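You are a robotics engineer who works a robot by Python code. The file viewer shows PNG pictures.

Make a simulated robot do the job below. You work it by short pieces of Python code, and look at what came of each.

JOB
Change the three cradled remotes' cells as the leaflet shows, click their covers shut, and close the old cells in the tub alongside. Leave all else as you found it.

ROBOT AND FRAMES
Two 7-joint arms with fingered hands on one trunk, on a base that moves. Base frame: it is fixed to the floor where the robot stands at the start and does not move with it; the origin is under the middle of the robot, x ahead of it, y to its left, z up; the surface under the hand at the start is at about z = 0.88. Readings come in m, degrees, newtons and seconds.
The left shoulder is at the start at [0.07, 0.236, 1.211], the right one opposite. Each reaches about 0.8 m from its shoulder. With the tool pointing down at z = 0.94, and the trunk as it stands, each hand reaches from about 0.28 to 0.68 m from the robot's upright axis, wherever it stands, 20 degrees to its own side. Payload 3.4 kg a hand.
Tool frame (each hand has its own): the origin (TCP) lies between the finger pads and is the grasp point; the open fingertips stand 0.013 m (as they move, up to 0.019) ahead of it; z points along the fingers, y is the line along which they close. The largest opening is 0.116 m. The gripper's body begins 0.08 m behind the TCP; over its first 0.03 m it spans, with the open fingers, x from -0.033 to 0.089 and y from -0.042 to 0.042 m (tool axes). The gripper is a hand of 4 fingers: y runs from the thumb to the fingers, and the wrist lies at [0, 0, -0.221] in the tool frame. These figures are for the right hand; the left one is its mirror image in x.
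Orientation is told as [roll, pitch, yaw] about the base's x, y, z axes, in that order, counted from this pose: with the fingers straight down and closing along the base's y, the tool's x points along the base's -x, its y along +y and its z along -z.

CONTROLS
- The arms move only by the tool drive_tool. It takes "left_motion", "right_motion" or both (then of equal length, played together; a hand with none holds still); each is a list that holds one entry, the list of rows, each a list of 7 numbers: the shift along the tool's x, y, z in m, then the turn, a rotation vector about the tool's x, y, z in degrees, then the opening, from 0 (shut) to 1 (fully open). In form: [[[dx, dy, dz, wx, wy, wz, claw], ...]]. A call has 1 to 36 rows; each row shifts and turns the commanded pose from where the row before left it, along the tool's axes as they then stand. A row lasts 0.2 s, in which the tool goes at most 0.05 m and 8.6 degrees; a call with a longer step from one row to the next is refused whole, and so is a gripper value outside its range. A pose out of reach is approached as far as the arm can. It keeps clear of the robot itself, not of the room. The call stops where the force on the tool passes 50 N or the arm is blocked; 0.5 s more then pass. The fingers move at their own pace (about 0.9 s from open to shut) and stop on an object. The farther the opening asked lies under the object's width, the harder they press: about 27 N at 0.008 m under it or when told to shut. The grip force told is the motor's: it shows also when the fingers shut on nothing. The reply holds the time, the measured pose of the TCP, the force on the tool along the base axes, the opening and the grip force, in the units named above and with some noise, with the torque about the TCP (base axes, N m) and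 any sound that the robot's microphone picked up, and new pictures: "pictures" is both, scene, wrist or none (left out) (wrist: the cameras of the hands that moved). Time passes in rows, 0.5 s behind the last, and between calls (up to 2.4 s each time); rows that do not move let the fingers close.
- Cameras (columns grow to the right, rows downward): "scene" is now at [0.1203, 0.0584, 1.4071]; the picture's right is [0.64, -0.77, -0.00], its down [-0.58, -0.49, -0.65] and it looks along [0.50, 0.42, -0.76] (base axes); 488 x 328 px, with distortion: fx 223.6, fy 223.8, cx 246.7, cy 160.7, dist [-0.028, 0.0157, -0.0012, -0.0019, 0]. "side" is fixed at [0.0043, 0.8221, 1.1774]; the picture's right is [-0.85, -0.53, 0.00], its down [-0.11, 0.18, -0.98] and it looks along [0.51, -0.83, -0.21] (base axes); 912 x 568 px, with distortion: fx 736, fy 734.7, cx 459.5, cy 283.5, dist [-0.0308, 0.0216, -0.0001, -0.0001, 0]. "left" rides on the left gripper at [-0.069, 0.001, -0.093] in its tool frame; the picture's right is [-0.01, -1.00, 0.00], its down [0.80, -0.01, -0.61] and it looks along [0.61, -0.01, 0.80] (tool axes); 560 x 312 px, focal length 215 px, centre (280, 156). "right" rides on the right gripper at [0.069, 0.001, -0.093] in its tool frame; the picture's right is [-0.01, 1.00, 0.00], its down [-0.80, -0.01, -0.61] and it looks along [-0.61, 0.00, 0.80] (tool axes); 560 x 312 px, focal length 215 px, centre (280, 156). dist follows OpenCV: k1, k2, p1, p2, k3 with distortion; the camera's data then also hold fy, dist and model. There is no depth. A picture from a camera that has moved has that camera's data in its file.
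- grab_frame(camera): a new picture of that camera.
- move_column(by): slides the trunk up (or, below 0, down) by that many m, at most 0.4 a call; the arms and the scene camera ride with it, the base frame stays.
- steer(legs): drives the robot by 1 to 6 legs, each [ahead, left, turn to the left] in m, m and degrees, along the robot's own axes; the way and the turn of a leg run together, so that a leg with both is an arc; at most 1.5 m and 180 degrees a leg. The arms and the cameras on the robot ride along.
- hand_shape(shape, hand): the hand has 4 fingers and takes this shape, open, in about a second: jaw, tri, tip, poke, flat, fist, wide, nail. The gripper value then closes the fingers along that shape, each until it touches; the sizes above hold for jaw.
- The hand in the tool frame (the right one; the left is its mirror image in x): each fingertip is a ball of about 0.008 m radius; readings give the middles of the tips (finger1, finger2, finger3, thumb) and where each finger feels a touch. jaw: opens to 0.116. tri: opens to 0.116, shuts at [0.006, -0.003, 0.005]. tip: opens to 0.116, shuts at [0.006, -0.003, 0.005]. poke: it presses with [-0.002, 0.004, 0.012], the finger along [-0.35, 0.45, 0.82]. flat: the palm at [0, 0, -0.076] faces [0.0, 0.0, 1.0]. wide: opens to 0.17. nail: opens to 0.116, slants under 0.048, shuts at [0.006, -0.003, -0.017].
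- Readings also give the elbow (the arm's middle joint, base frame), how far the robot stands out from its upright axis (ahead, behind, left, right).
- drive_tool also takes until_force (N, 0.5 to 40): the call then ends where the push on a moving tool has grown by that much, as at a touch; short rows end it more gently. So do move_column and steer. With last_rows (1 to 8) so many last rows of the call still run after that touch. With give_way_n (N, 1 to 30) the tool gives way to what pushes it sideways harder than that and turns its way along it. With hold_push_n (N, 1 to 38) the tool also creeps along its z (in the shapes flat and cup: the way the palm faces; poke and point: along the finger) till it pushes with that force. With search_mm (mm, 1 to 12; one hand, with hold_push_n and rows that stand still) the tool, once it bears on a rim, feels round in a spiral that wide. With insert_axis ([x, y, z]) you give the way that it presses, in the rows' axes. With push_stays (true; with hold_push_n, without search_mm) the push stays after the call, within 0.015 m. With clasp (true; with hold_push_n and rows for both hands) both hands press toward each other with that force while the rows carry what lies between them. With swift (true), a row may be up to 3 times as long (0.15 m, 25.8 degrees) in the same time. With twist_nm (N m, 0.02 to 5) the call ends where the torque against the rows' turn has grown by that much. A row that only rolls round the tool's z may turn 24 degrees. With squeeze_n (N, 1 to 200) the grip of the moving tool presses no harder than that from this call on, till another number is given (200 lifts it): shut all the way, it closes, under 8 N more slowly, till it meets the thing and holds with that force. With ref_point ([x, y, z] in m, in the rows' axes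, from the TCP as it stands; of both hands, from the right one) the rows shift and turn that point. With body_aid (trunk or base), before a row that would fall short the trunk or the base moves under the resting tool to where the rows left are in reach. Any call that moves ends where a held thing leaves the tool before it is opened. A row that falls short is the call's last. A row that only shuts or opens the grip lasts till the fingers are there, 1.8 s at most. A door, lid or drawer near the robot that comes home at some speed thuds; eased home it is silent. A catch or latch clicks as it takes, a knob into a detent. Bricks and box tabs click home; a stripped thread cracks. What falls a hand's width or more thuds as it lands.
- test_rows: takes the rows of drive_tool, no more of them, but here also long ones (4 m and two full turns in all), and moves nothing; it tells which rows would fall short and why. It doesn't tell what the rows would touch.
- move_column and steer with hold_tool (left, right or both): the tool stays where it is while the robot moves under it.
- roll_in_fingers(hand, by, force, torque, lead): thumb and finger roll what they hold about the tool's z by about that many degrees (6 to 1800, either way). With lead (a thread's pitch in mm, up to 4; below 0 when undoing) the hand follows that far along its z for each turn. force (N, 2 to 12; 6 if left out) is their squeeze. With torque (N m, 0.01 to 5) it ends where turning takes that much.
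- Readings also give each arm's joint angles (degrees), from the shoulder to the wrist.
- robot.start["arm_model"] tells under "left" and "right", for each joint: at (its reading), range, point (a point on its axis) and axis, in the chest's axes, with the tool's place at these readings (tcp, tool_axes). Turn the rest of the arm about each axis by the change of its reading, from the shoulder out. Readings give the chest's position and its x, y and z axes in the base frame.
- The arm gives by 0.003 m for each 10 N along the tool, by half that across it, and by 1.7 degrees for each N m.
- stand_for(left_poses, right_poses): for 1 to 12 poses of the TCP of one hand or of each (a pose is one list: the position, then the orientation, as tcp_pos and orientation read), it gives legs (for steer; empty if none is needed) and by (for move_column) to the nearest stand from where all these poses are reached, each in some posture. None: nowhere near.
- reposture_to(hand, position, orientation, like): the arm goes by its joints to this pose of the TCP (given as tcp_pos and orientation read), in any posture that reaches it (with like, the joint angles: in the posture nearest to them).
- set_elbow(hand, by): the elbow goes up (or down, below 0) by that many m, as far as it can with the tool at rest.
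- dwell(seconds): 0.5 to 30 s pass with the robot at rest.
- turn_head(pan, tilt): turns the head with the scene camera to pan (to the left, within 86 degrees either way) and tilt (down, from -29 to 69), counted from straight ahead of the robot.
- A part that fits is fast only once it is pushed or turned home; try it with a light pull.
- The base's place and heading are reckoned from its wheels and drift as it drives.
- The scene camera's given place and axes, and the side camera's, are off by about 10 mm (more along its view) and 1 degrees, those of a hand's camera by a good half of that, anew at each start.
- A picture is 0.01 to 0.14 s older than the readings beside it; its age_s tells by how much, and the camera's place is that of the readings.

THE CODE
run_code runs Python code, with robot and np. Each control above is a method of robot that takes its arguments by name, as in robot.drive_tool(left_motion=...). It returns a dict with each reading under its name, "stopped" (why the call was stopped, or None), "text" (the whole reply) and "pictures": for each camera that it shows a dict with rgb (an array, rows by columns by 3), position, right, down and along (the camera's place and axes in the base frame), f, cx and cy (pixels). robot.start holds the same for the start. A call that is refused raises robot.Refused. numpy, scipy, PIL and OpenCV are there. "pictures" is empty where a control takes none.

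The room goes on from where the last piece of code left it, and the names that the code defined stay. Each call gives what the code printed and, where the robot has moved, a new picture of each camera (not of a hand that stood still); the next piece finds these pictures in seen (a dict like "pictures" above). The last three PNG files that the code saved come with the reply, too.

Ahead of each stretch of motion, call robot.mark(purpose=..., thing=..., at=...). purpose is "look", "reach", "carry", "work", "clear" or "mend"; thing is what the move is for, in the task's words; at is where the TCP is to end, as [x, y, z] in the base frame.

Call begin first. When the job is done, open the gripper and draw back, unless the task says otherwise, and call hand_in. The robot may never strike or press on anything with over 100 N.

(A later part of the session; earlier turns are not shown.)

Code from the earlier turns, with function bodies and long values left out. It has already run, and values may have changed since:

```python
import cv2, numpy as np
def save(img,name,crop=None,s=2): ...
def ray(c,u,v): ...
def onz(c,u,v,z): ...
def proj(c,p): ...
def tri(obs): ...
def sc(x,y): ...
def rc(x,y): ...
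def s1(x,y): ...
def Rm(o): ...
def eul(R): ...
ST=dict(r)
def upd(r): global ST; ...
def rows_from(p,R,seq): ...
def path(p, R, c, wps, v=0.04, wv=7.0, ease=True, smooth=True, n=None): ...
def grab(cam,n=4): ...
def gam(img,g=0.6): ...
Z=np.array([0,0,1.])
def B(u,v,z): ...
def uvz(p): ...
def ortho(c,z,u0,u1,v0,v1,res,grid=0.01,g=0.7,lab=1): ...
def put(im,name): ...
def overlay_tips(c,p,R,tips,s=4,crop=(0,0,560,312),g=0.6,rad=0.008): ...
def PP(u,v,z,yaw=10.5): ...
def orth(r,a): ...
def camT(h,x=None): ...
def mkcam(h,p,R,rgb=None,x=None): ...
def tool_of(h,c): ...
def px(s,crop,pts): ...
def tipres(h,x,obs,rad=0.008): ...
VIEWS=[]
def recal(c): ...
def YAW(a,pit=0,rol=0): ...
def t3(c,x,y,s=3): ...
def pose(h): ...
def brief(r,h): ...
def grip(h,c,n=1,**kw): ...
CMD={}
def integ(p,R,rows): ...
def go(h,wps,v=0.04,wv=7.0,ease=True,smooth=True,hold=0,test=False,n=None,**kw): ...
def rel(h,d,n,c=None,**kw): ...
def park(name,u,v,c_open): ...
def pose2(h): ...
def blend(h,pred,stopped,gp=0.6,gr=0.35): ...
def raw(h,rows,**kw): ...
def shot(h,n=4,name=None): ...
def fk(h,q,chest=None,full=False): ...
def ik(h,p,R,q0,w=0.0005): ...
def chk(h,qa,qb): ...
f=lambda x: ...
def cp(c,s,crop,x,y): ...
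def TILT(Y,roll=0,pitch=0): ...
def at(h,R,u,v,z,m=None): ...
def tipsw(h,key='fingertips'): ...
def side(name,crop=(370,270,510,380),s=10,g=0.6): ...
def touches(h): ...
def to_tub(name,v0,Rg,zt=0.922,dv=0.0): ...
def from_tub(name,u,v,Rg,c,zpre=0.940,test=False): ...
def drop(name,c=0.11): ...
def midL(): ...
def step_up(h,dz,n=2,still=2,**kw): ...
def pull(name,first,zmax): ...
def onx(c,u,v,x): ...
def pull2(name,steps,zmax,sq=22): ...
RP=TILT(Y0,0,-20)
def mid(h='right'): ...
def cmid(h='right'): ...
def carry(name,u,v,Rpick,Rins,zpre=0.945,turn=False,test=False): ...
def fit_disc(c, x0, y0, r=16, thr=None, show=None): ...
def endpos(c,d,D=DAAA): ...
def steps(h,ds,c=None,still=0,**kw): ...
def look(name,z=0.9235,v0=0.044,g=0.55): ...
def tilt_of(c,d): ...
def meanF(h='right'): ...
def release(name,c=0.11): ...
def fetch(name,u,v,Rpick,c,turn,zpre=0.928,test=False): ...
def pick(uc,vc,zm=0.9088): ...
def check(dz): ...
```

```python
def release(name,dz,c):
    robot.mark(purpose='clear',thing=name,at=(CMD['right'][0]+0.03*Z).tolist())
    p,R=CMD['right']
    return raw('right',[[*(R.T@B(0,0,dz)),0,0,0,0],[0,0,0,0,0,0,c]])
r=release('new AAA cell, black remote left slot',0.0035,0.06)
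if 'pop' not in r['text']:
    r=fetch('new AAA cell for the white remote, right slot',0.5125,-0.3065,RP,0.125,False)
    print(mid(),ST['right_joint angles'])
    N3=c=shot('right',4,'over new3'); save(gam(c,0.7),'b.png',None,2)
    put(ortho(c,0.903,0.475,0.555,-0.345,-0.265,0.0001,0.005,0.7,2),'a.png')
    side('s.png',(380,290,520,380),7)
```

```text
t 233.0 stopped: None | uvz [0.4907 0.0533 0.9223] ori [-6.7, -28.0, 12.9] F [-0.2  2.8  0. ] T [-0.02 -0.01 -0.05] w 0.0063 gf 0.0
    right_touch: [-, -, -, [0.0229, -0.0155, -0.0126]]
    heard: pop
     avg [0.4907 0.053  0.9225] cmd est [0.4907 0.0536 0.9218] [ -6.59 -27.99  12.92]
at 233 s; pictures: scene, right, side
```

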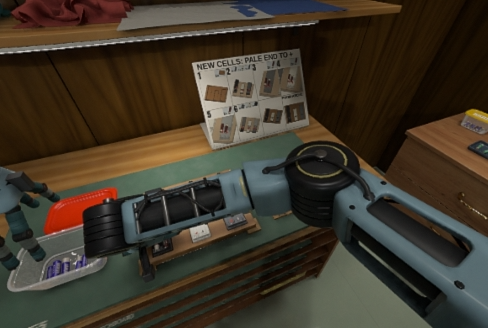

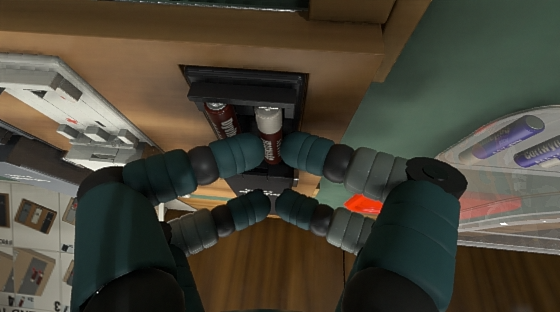

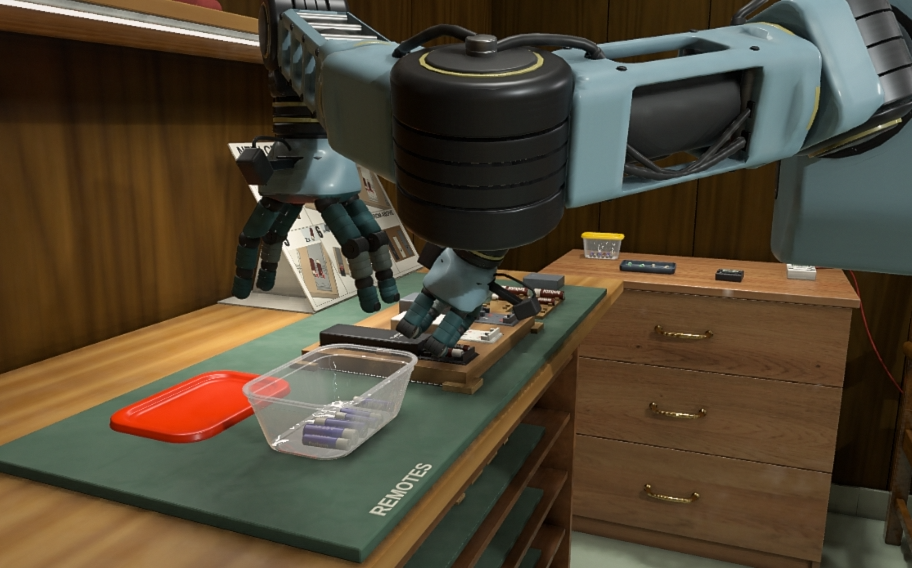

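```python
c=shot('right',8,'new2 released')
names=['new2 over slot','new2 lowered','new2 pressed','new2 pulled','new2 pressed 3','new2 regrip','new2 pressed 4','new2 released']
ims=[]
for n in names:
    cc=[v for v in VIEWS if v['name']==n][-1]
    im=ortho(cc,0.9235,0.436,0.468,0.024,0.066,0.0001,0,0.55,2).copy(); cv2.putText(im,n,(5,15),0,0.5,(255,255,0),1); ims.append(im)
put(np.vstack([np.hstack(ims[:4]),np.hstack(ims[4:])]),'a.png')
save(gam(c,0.55),'b.png',(170,40,350,200),6)
print(ST['text'])
```

```text
time: 233.0
left_tcp_pos: [0.4667, 0.3259, 1.03]
left_orientation: [0.1, 0.4, 100.1]
left_force: [-0.3, 0.6, 0.9]
left_torque: [0.02, 0.0, -0.02]
left_grip_width: 0.1153
left_grasp_force: 0.0
left_shape: nail
left_fingertips: [[-0.019, 0.0666, 0.004], [0.0194, 0.066, 0.0057], [0.0191, -0.0657, 0.0046], [-0.0188, -0.0659, 0.0042]]
left_joint angles: [64.8, 62.6, -52.0, 102.7, -98.0, 107.1, 45.1]
left_elbow: [0.2119, 0.4675, 1.1682]
right_tcp_pos: [0.4742, 0.1369, 0.9223]
right_orientation: [-6.7, -28.0, 12.9]
right_force: [-0.7, 2.7, 0.0]
right_torque: [-0.02, -0.01, -0.05]
right_grip_width: 0.0063
right_grasp_force: 0.0
right_shape: nail
right_fingertips: [[0.0185, 0.0116, -0.0183], [-0.02, 0.009, -0.0175], [-0.0195, -0.0088, -0.0182], [0.0192, -0.0103, -0.0188]]
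right_touch: [-, -, -, [0.0229, -0.0155, -0.0126]]
right_joint angles: [83.3, -10.0, -101.0, 78.2, 56.2, -80.5, -6.6]
right_elbow: [0.3304, -0.1599, 1.1777]
right joints allow a turn about the tool's z of: [200.0, -170.0]
trunk travel left (down, up): [-0.719, 0.221]
robot x, y, heading: [0.0016, -0.0006, 0.0]
stands out: [0.547, 0.263, 0.545, 0.294]
chest position: [0.0031, 0.0025, 1.2137]
chest axes: [[1.0, 0.0001, -0.0027], [-0.0001, 1.0, -0.0022], [0.0027, 0.0022, 1.0]]
head pan, tilt: [-12.1, 42.0]
heard: pop
at 233 s; pictures: a.png, b.png
```

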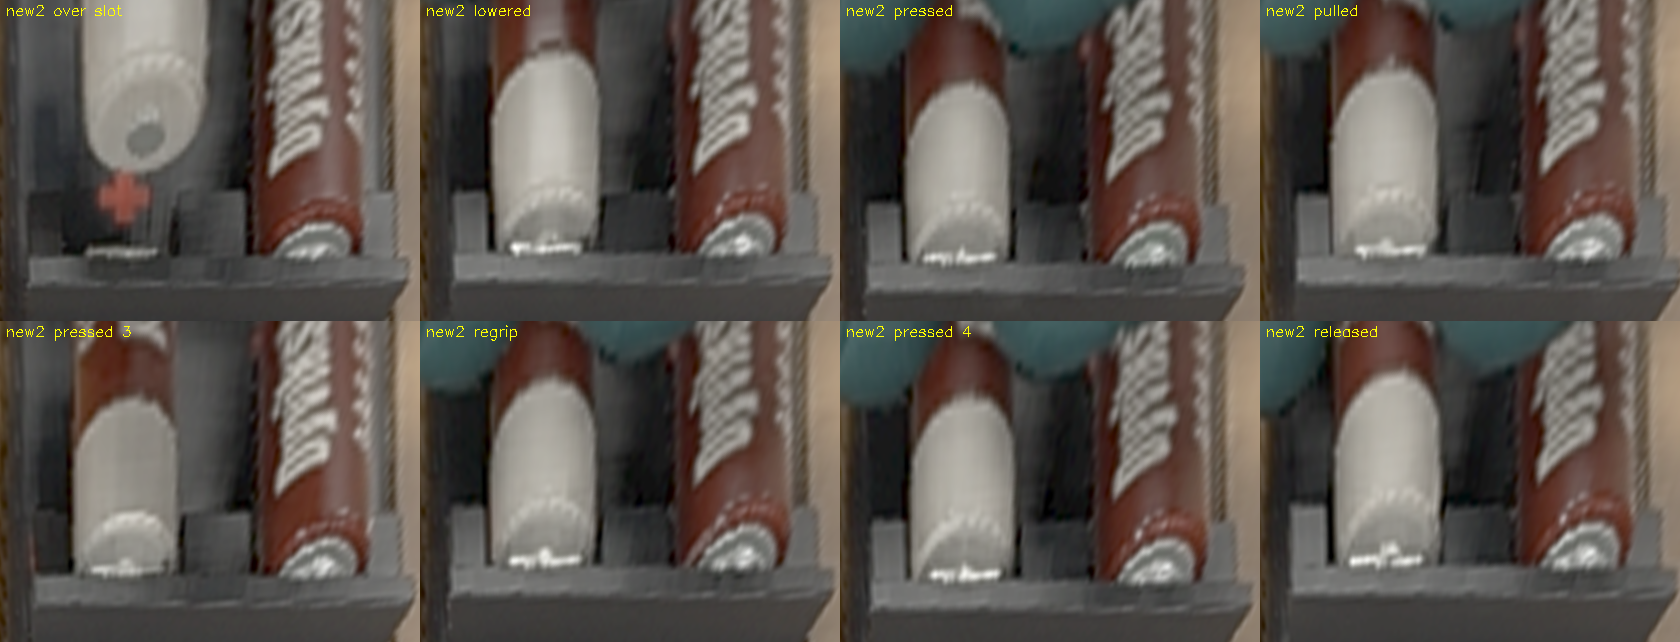

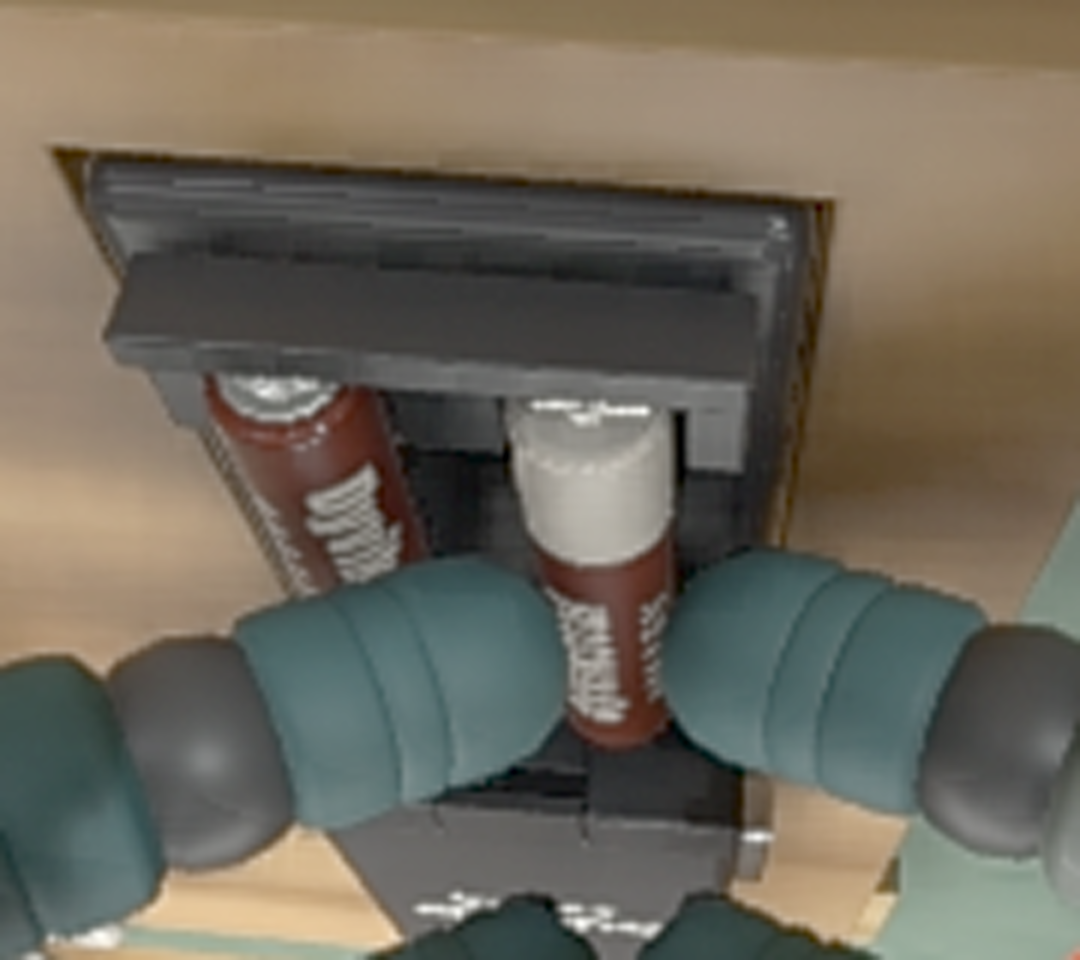

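```python
sel=[VIEWS[32],VIEWS[33],VIEWS[24],[v for v in VIEWS if v['name']=='new2 pressed 3'][-1],[v for v in VIEWS if v['name']=='new2 pressed 4'][-1],c]
ims=[]
for cc in sel:
    print(cc['name'],uvz(cc['position']))
    im=ortho(cc,0.9235,0.434,0.505,0.024,0.068,0.00015,0.005,0.55,2).copy(); cv2.putText(im,cc['name'],(5,30),0,0.5,(255,255,0),1); ims.append(im)
put(cv2.resize(np.vstack([np.hstack(ims[:3]),np.hstack(ims[3:])]),None,fx=1.4,fy=1.4,interpolation=cv2.INTER_CUBIC),'a.png')
```

```text
thumb pair over black L [0.3825 0.0611 0.976 ]
thumb pinch black L [0.3828 0.062  0.9626]
pre black L [0.3797 0.0681 1.0175]
new2 pressed 3 [0.3803 0.0628 0.9815]
new2 pressed 4 [0.3801 0.062  0.9727]
new2 released [0.3803 0.0625 0.9721]
at 233 s; pictures: a.png
```

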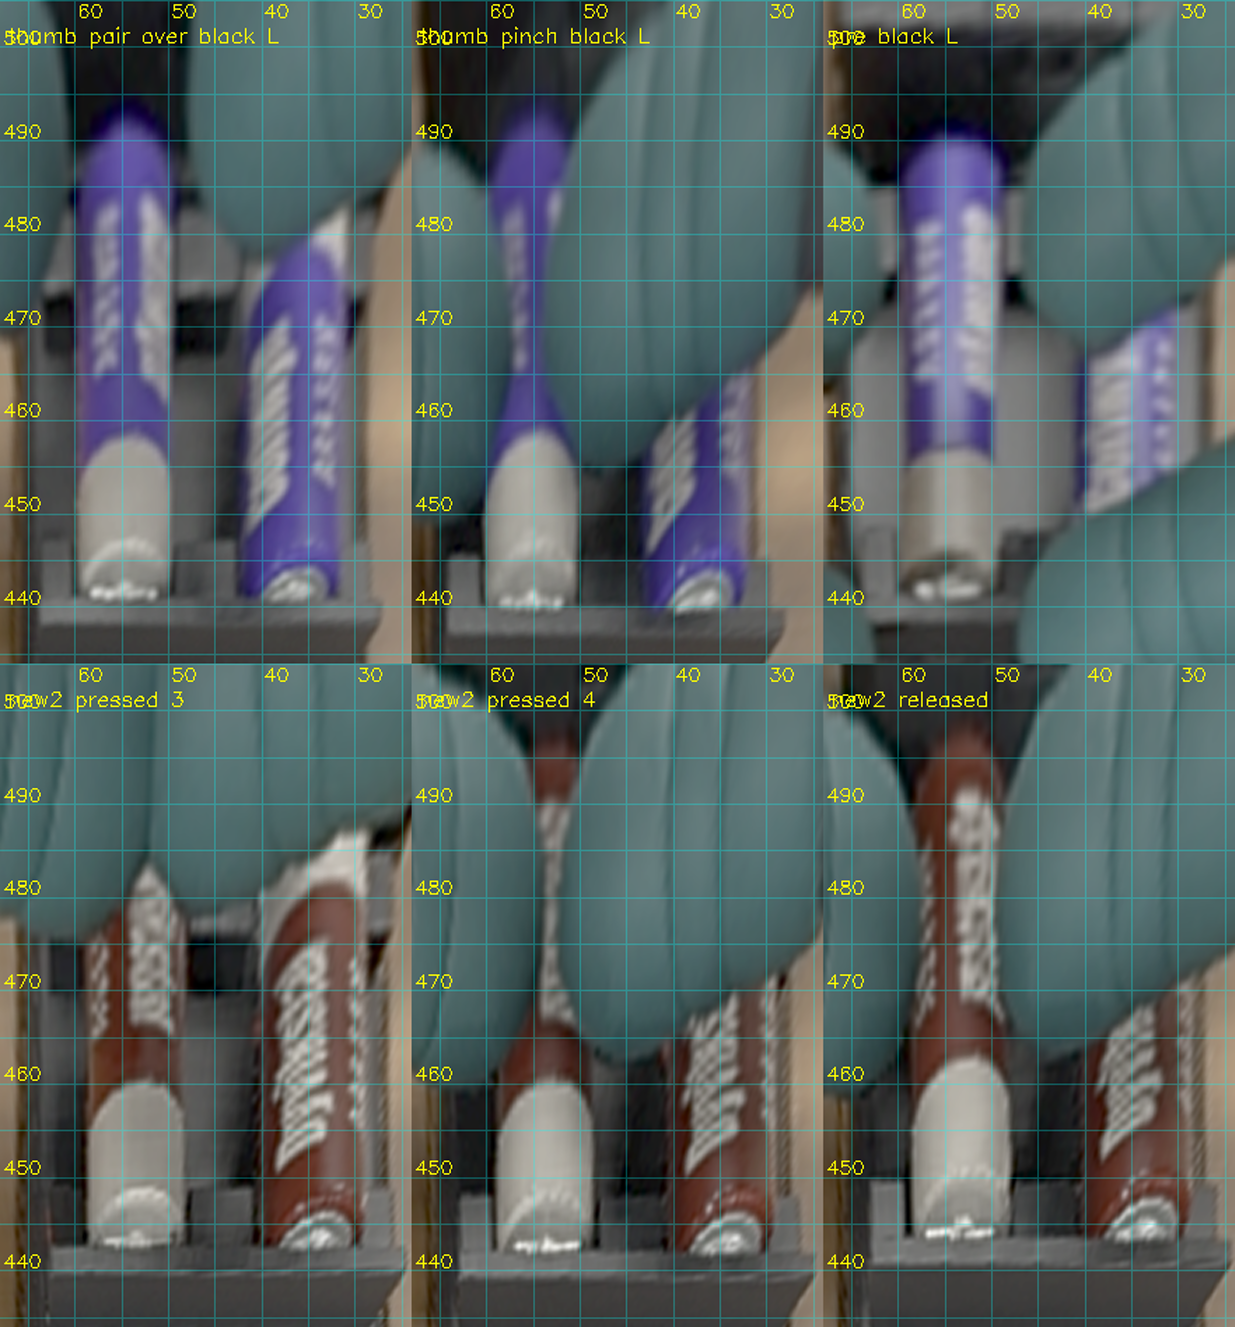

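```python
robot.mark(purpose='mend',thing='new AAA cell, black remote left slot',at=(CMD['right'][0]+0.003*Z).tolist())
r=grip('right',0.0,n=1,squeeze_n=10)
r=steps('right',[(0,0,0.0045)]*3+[(0,0,-0.0035)]*3)
touches('right'); print(mid())
c=look('new2 laid')
```

```text
t 234.3 stopped: None | uvz [0.4897 0.0539 0.9228] ori [-6.6, -28.0, 12.9] F [-0.4  1.4  3.1] T [ 0.03  0.09 -0.04] w 0.0 gf 9.0
    right_touch: [[0.0193, 0.006, -0.0112], -, -, [0.0209, -0.0045, -0.0114]]
    heard: snap
     avg [0.4898 0.0529 0.9228] cmd est [0.4907 0.0536 0.9218] [ -6.59 -27.99  12.92]
t 235.9 stopped: None | uvz [0.4899 0.0539 0.9245] ori [-6.6, -28.0, 12.9] F [-0.4  0.3 -0.7] T [-0.   -0.02 -0.03] w 0.0 gf 4.2
    right_touch: [[0.0202, 0.0044, -0.0119], -, -, [0.0214, -0.0042, -0.0103]]
    heard: pop
     avg [0.4901 0.0538 0.9253] cmd est [0.4905 0.0537 0.925 ] [ -6.59 -27.99  12.92]
   f1 touch [0.4667 0.0583 0.9259] tip [0.4655 0.0623 0.9315] rel mm [ 1.2 -4.  -5.7]
   th touch [0.4664 0.0496 0.9248] tip [0.4649 0.047  0.9333] rel mm [ 1.5  2.5 -8.6]
[0.4652 0.0547 0.9324]
at 236 s; pictures: scene, right, side, b.png, a.png
```

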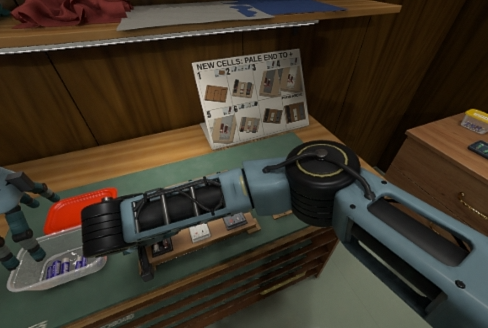

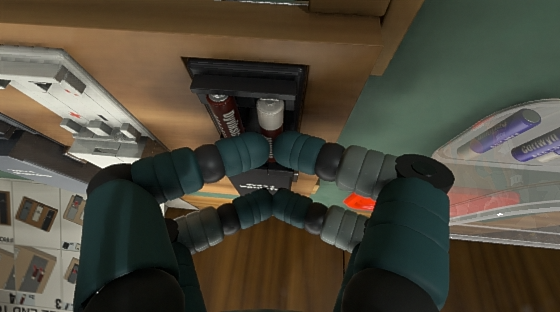

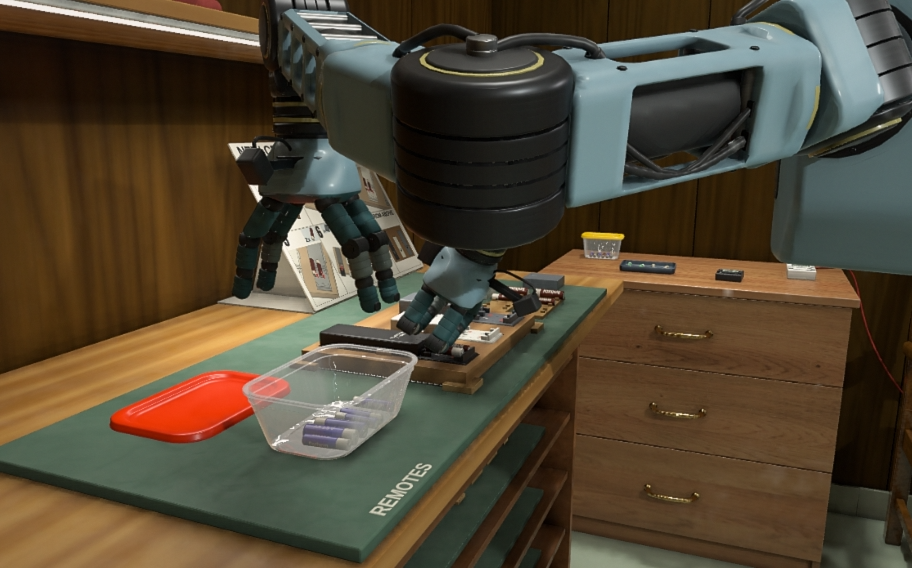

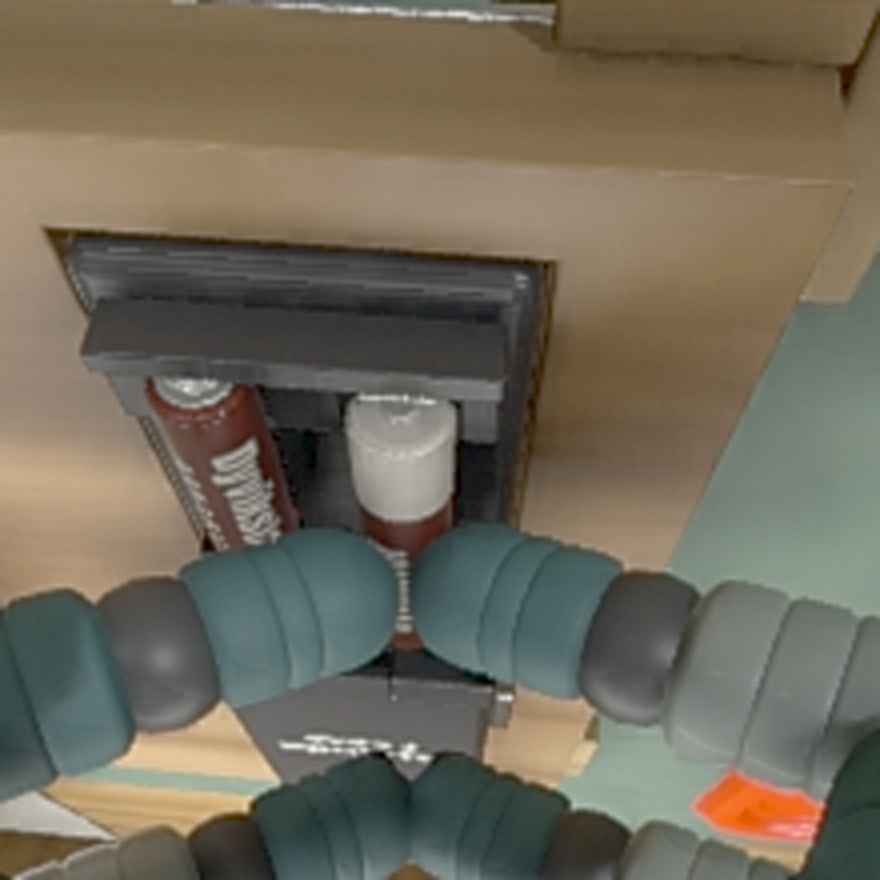

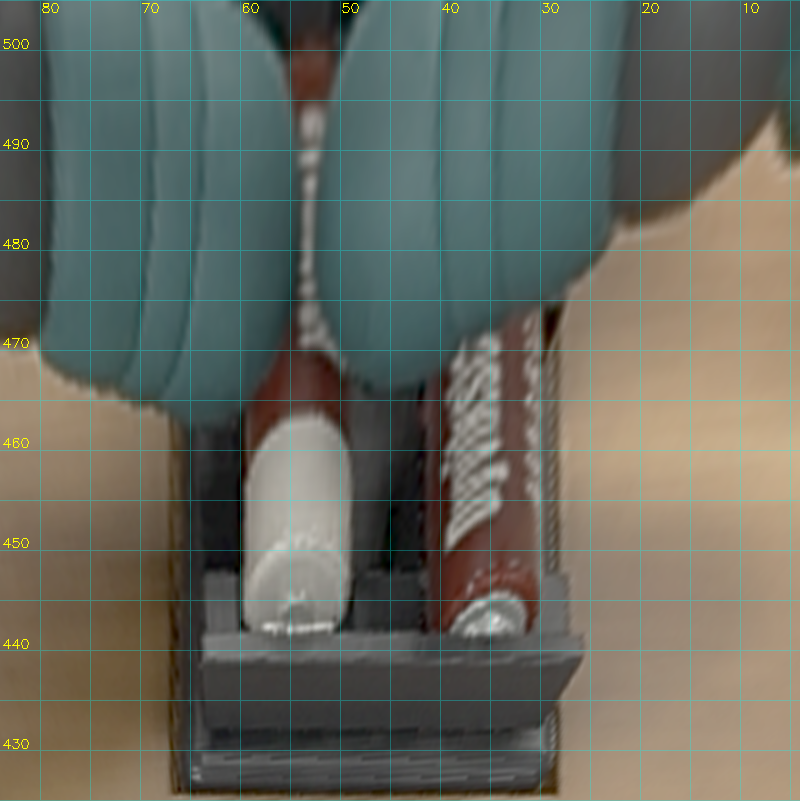

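```python
def laypress(name,copen=0.05,up=0.0085,down=0.0085):
    robot.mark(purpose='work',thing=name,at=(CMD['right'][0]).tolist())
    p,R=CMD['right']; s=R.T@B(0,0,up)
    r=raw('right',[[0,0,0,0,0,0,copen],[*s/2,0,0,0,copen],[*s/2,0,0,0,copen],[0,0,0,0,0,0,0]]); touches('right'); print(mid())
    return r
r=laypress('new AAA cell, black remote left slot')
c=look('new2 free')
```

```text
t 238.4 stopped: None | uvz [0.4914 0.0539 0.933 ] ori [-6.6, -28.0, 12.9] F [-0.2 -0.3  0.8] T [-0.02  0.02 -0.02] w 0.0 gf 10.1
     avg [0.4914 0.0538 0.9339] cmd est [0.4908 0.0538 0.9337] [ -6.58 -27.99  12.9 ]
no touch
[0.4661 0.0551 0.9412]
at 238 s; pictures: scene, right, side, b.png, a.png
```

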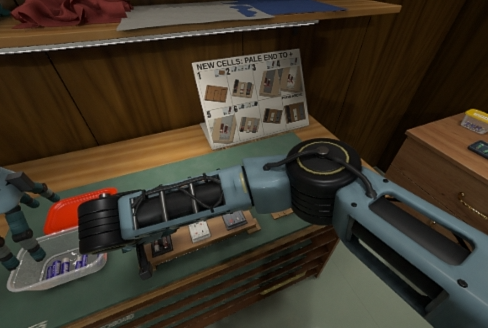

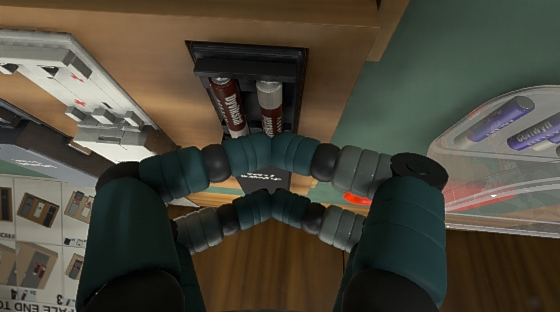

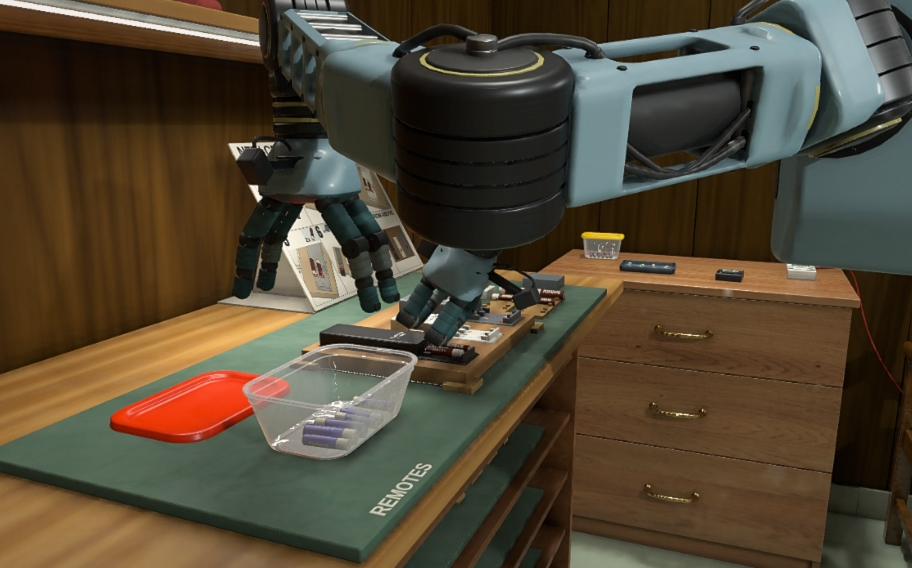

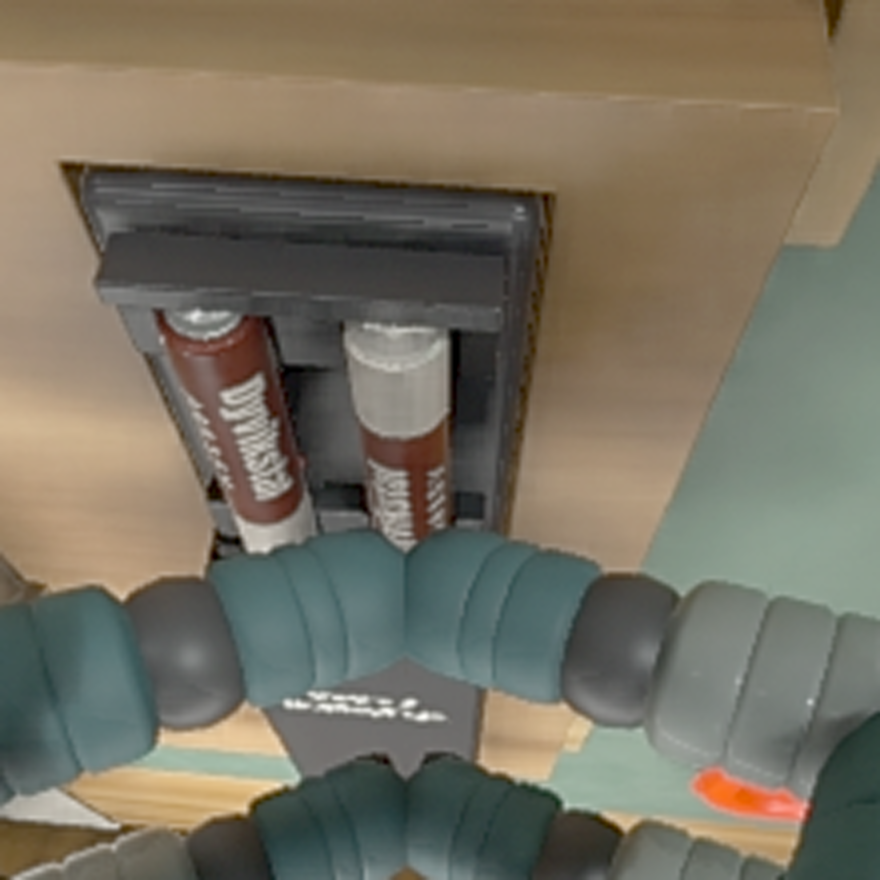

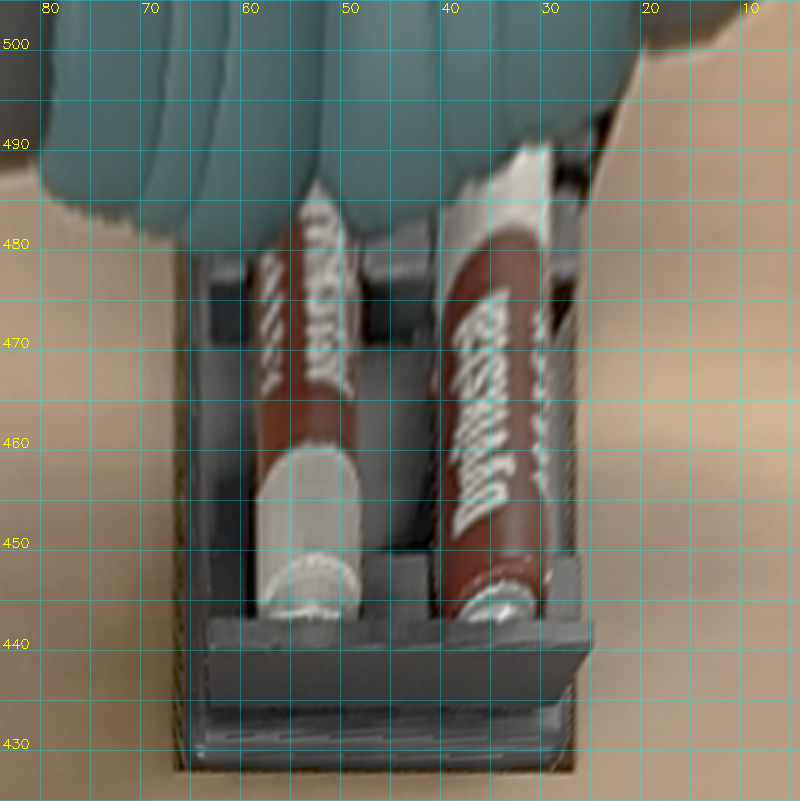

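```python
r=steps('right',[(0,0,-0.003),(0,0,-0.002),(0,0,-0.0015),(0,0,-0.0015),(0,0,-0.001)])
touches('right'); print(mid())
c=look('new2 top press')
```

```text
t 239.7 stopped: None | uvz [0.4917 0.0534 0.928 ] ori [-6.6, -28.1, 12.9] F [3.4 1.1 8.6] T [-0.02  0.2  -0.01] w 0.0 gf 9.9
    heard: snap
     avg [0.4919 0.0527 0.9279] cmd est [0.4908 0.0538 0.9247] [ -6.58 -27.99  12.9 ]
no touch
[0.4659 0.0544 0.9358]
at 240 s; pictures: scene, right, side, b.png, a.png
```

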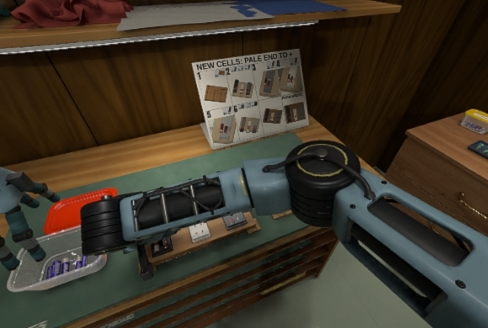

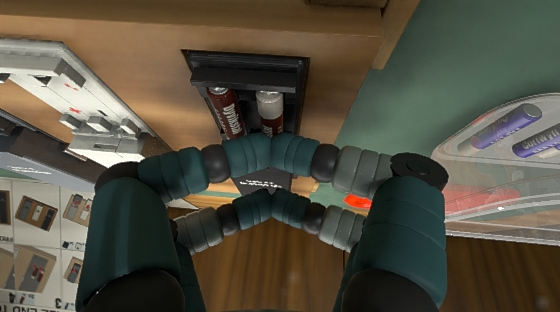

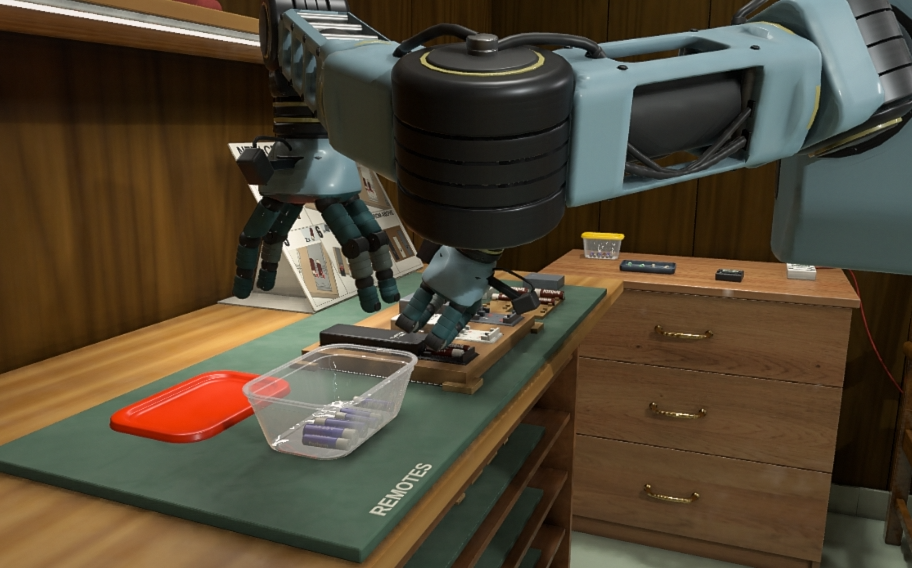

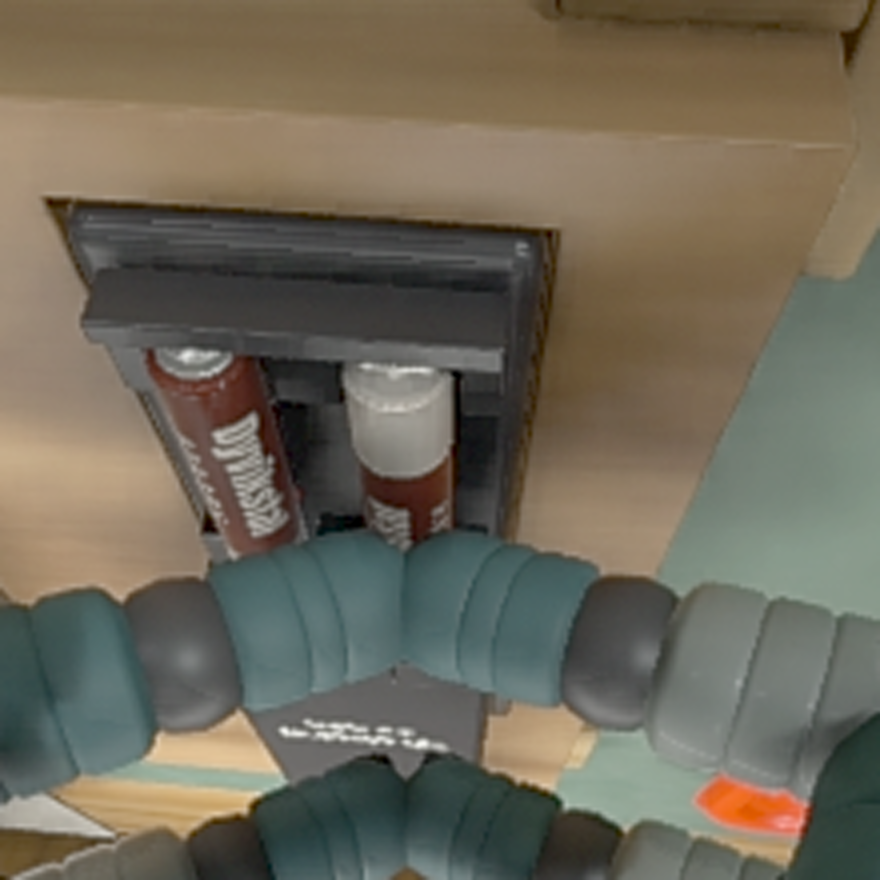

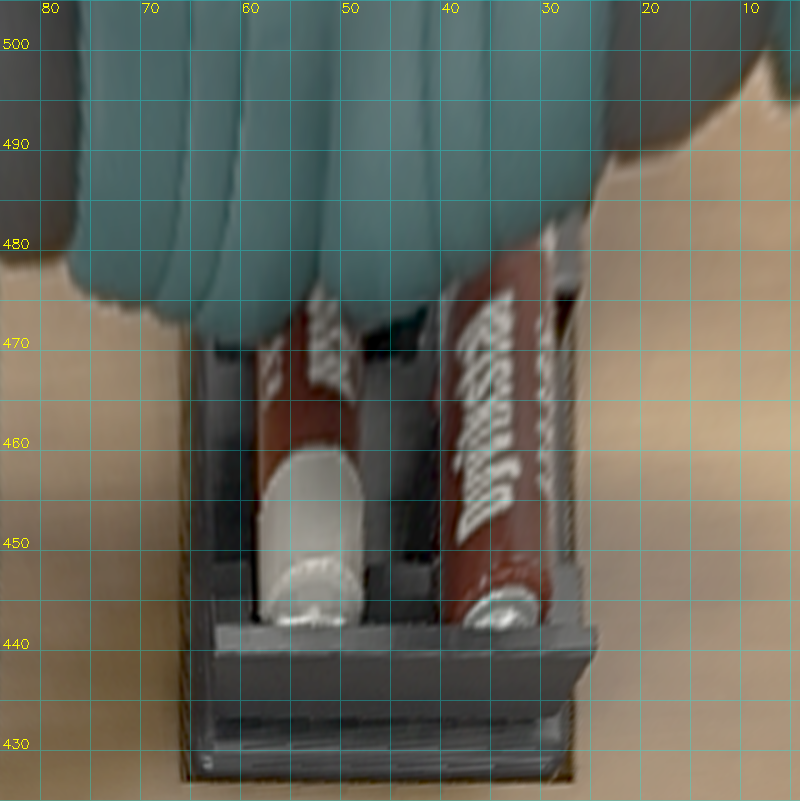

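```python
robot.mark(purpose='work',thing='new AAA cell, black remote right slot',at=(CMD['right'][0]+B(0,-0.019,0)).tolist())
r=steps('right',[(0,0,0.005),(0,-0.006,0.004),(0,-0.010,0),(0,-0.003,-0.003),(0,0,-0.003),(0,0,-0.0025)])
print(mid())
c=look('new1 top press')
```

```text
t 241.1 stopped: None | uvz [0.4909 0.0352 0.929 ] ori [-6.5, -28.2, 12.8] F [3.1 0.8 8.2] T [ 0.    0.23 -0.03] w 0.0 gf 9.6
     avg [0.491  0.0346 0.9289] cmd est [0.4908 0.0348 0.9252] [ -6.58 -27.99  12.9 ]
[0.4653 0.036  0.9366]
at 241 s; pictures: scene, right, side, b.png, a.png
```

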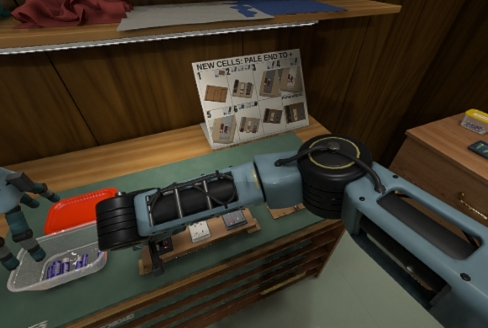

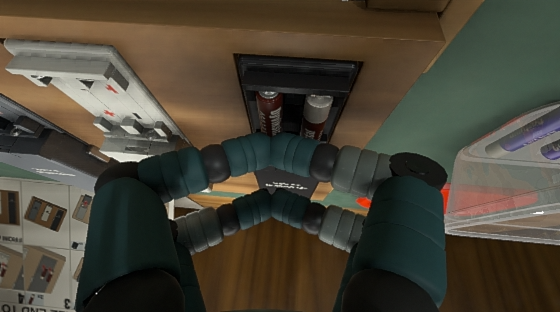

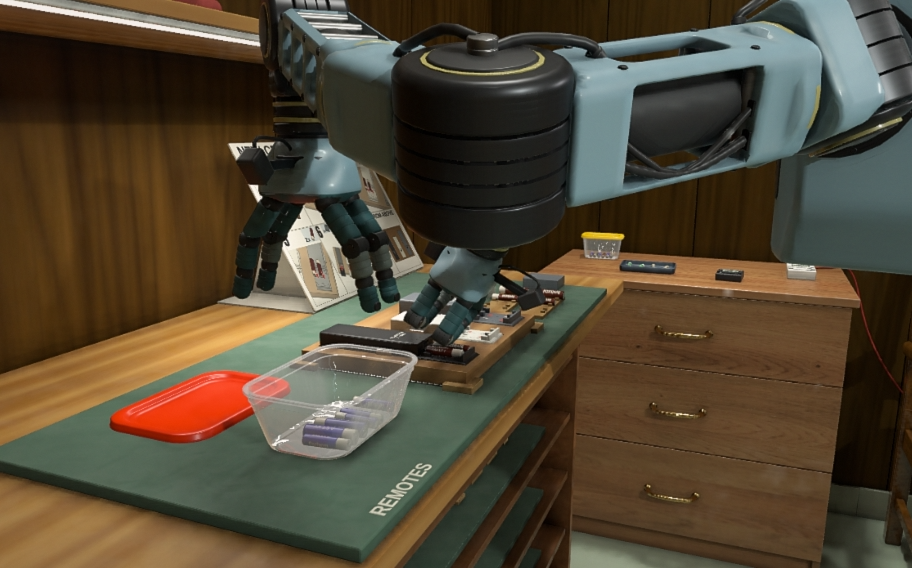

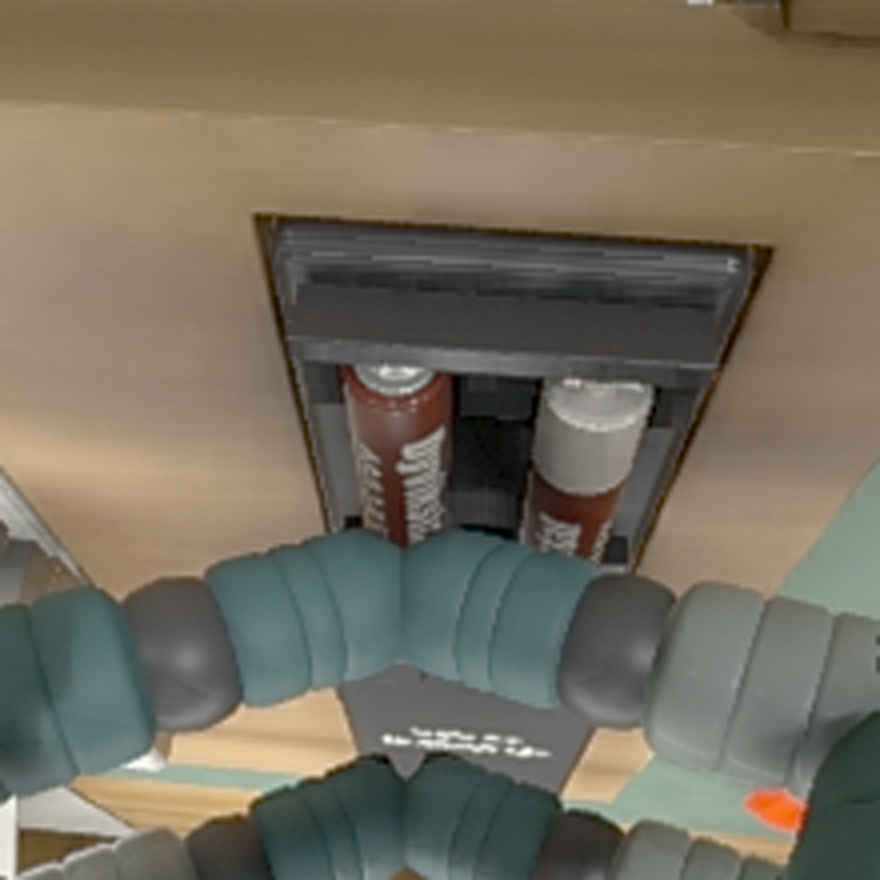

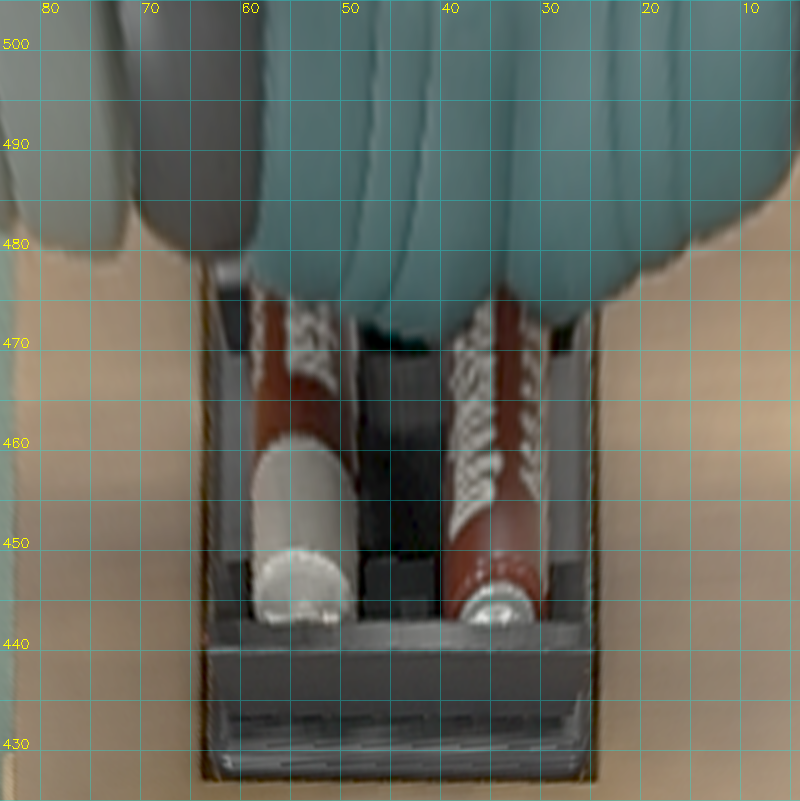

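```python
r=fetch('new AAA cell for the white remote, right slot',0.5125,-0.3065,RP,0.125,False)
print(mid(),ST['right_joint angles'])
N3=c=shot('right',4,'over new3'); save(gam(c,0.7),'b.png',None,2)
put(ortho(c,0.903,0.475,0.555,-0.345,-0.265,0.0001,0.005,0.7,2),'a.png')
```

```text
t 244.3 stopped: None | uvz [ 0.5368 -0.3054  0.9172] ori [-0.3, -20.3, 10.0] F [-0.6 -0.2 -0.2] T [-0.01  0.02  0.03] w 0.0141 gf 0.0
     avg [ 0.5372 -0.3053  0.9176] cmd est [ 0.5369 -0.3057  0.9177] [ -0.09 -20.08   9.95]
[ 0.514  -0.3051  0.9277] [82.9, 46.7, -96.1, 92.0, 71.2, -63.0, -49.6]
at 244 s; pictures: scene, right, side, b.png, a.png
```

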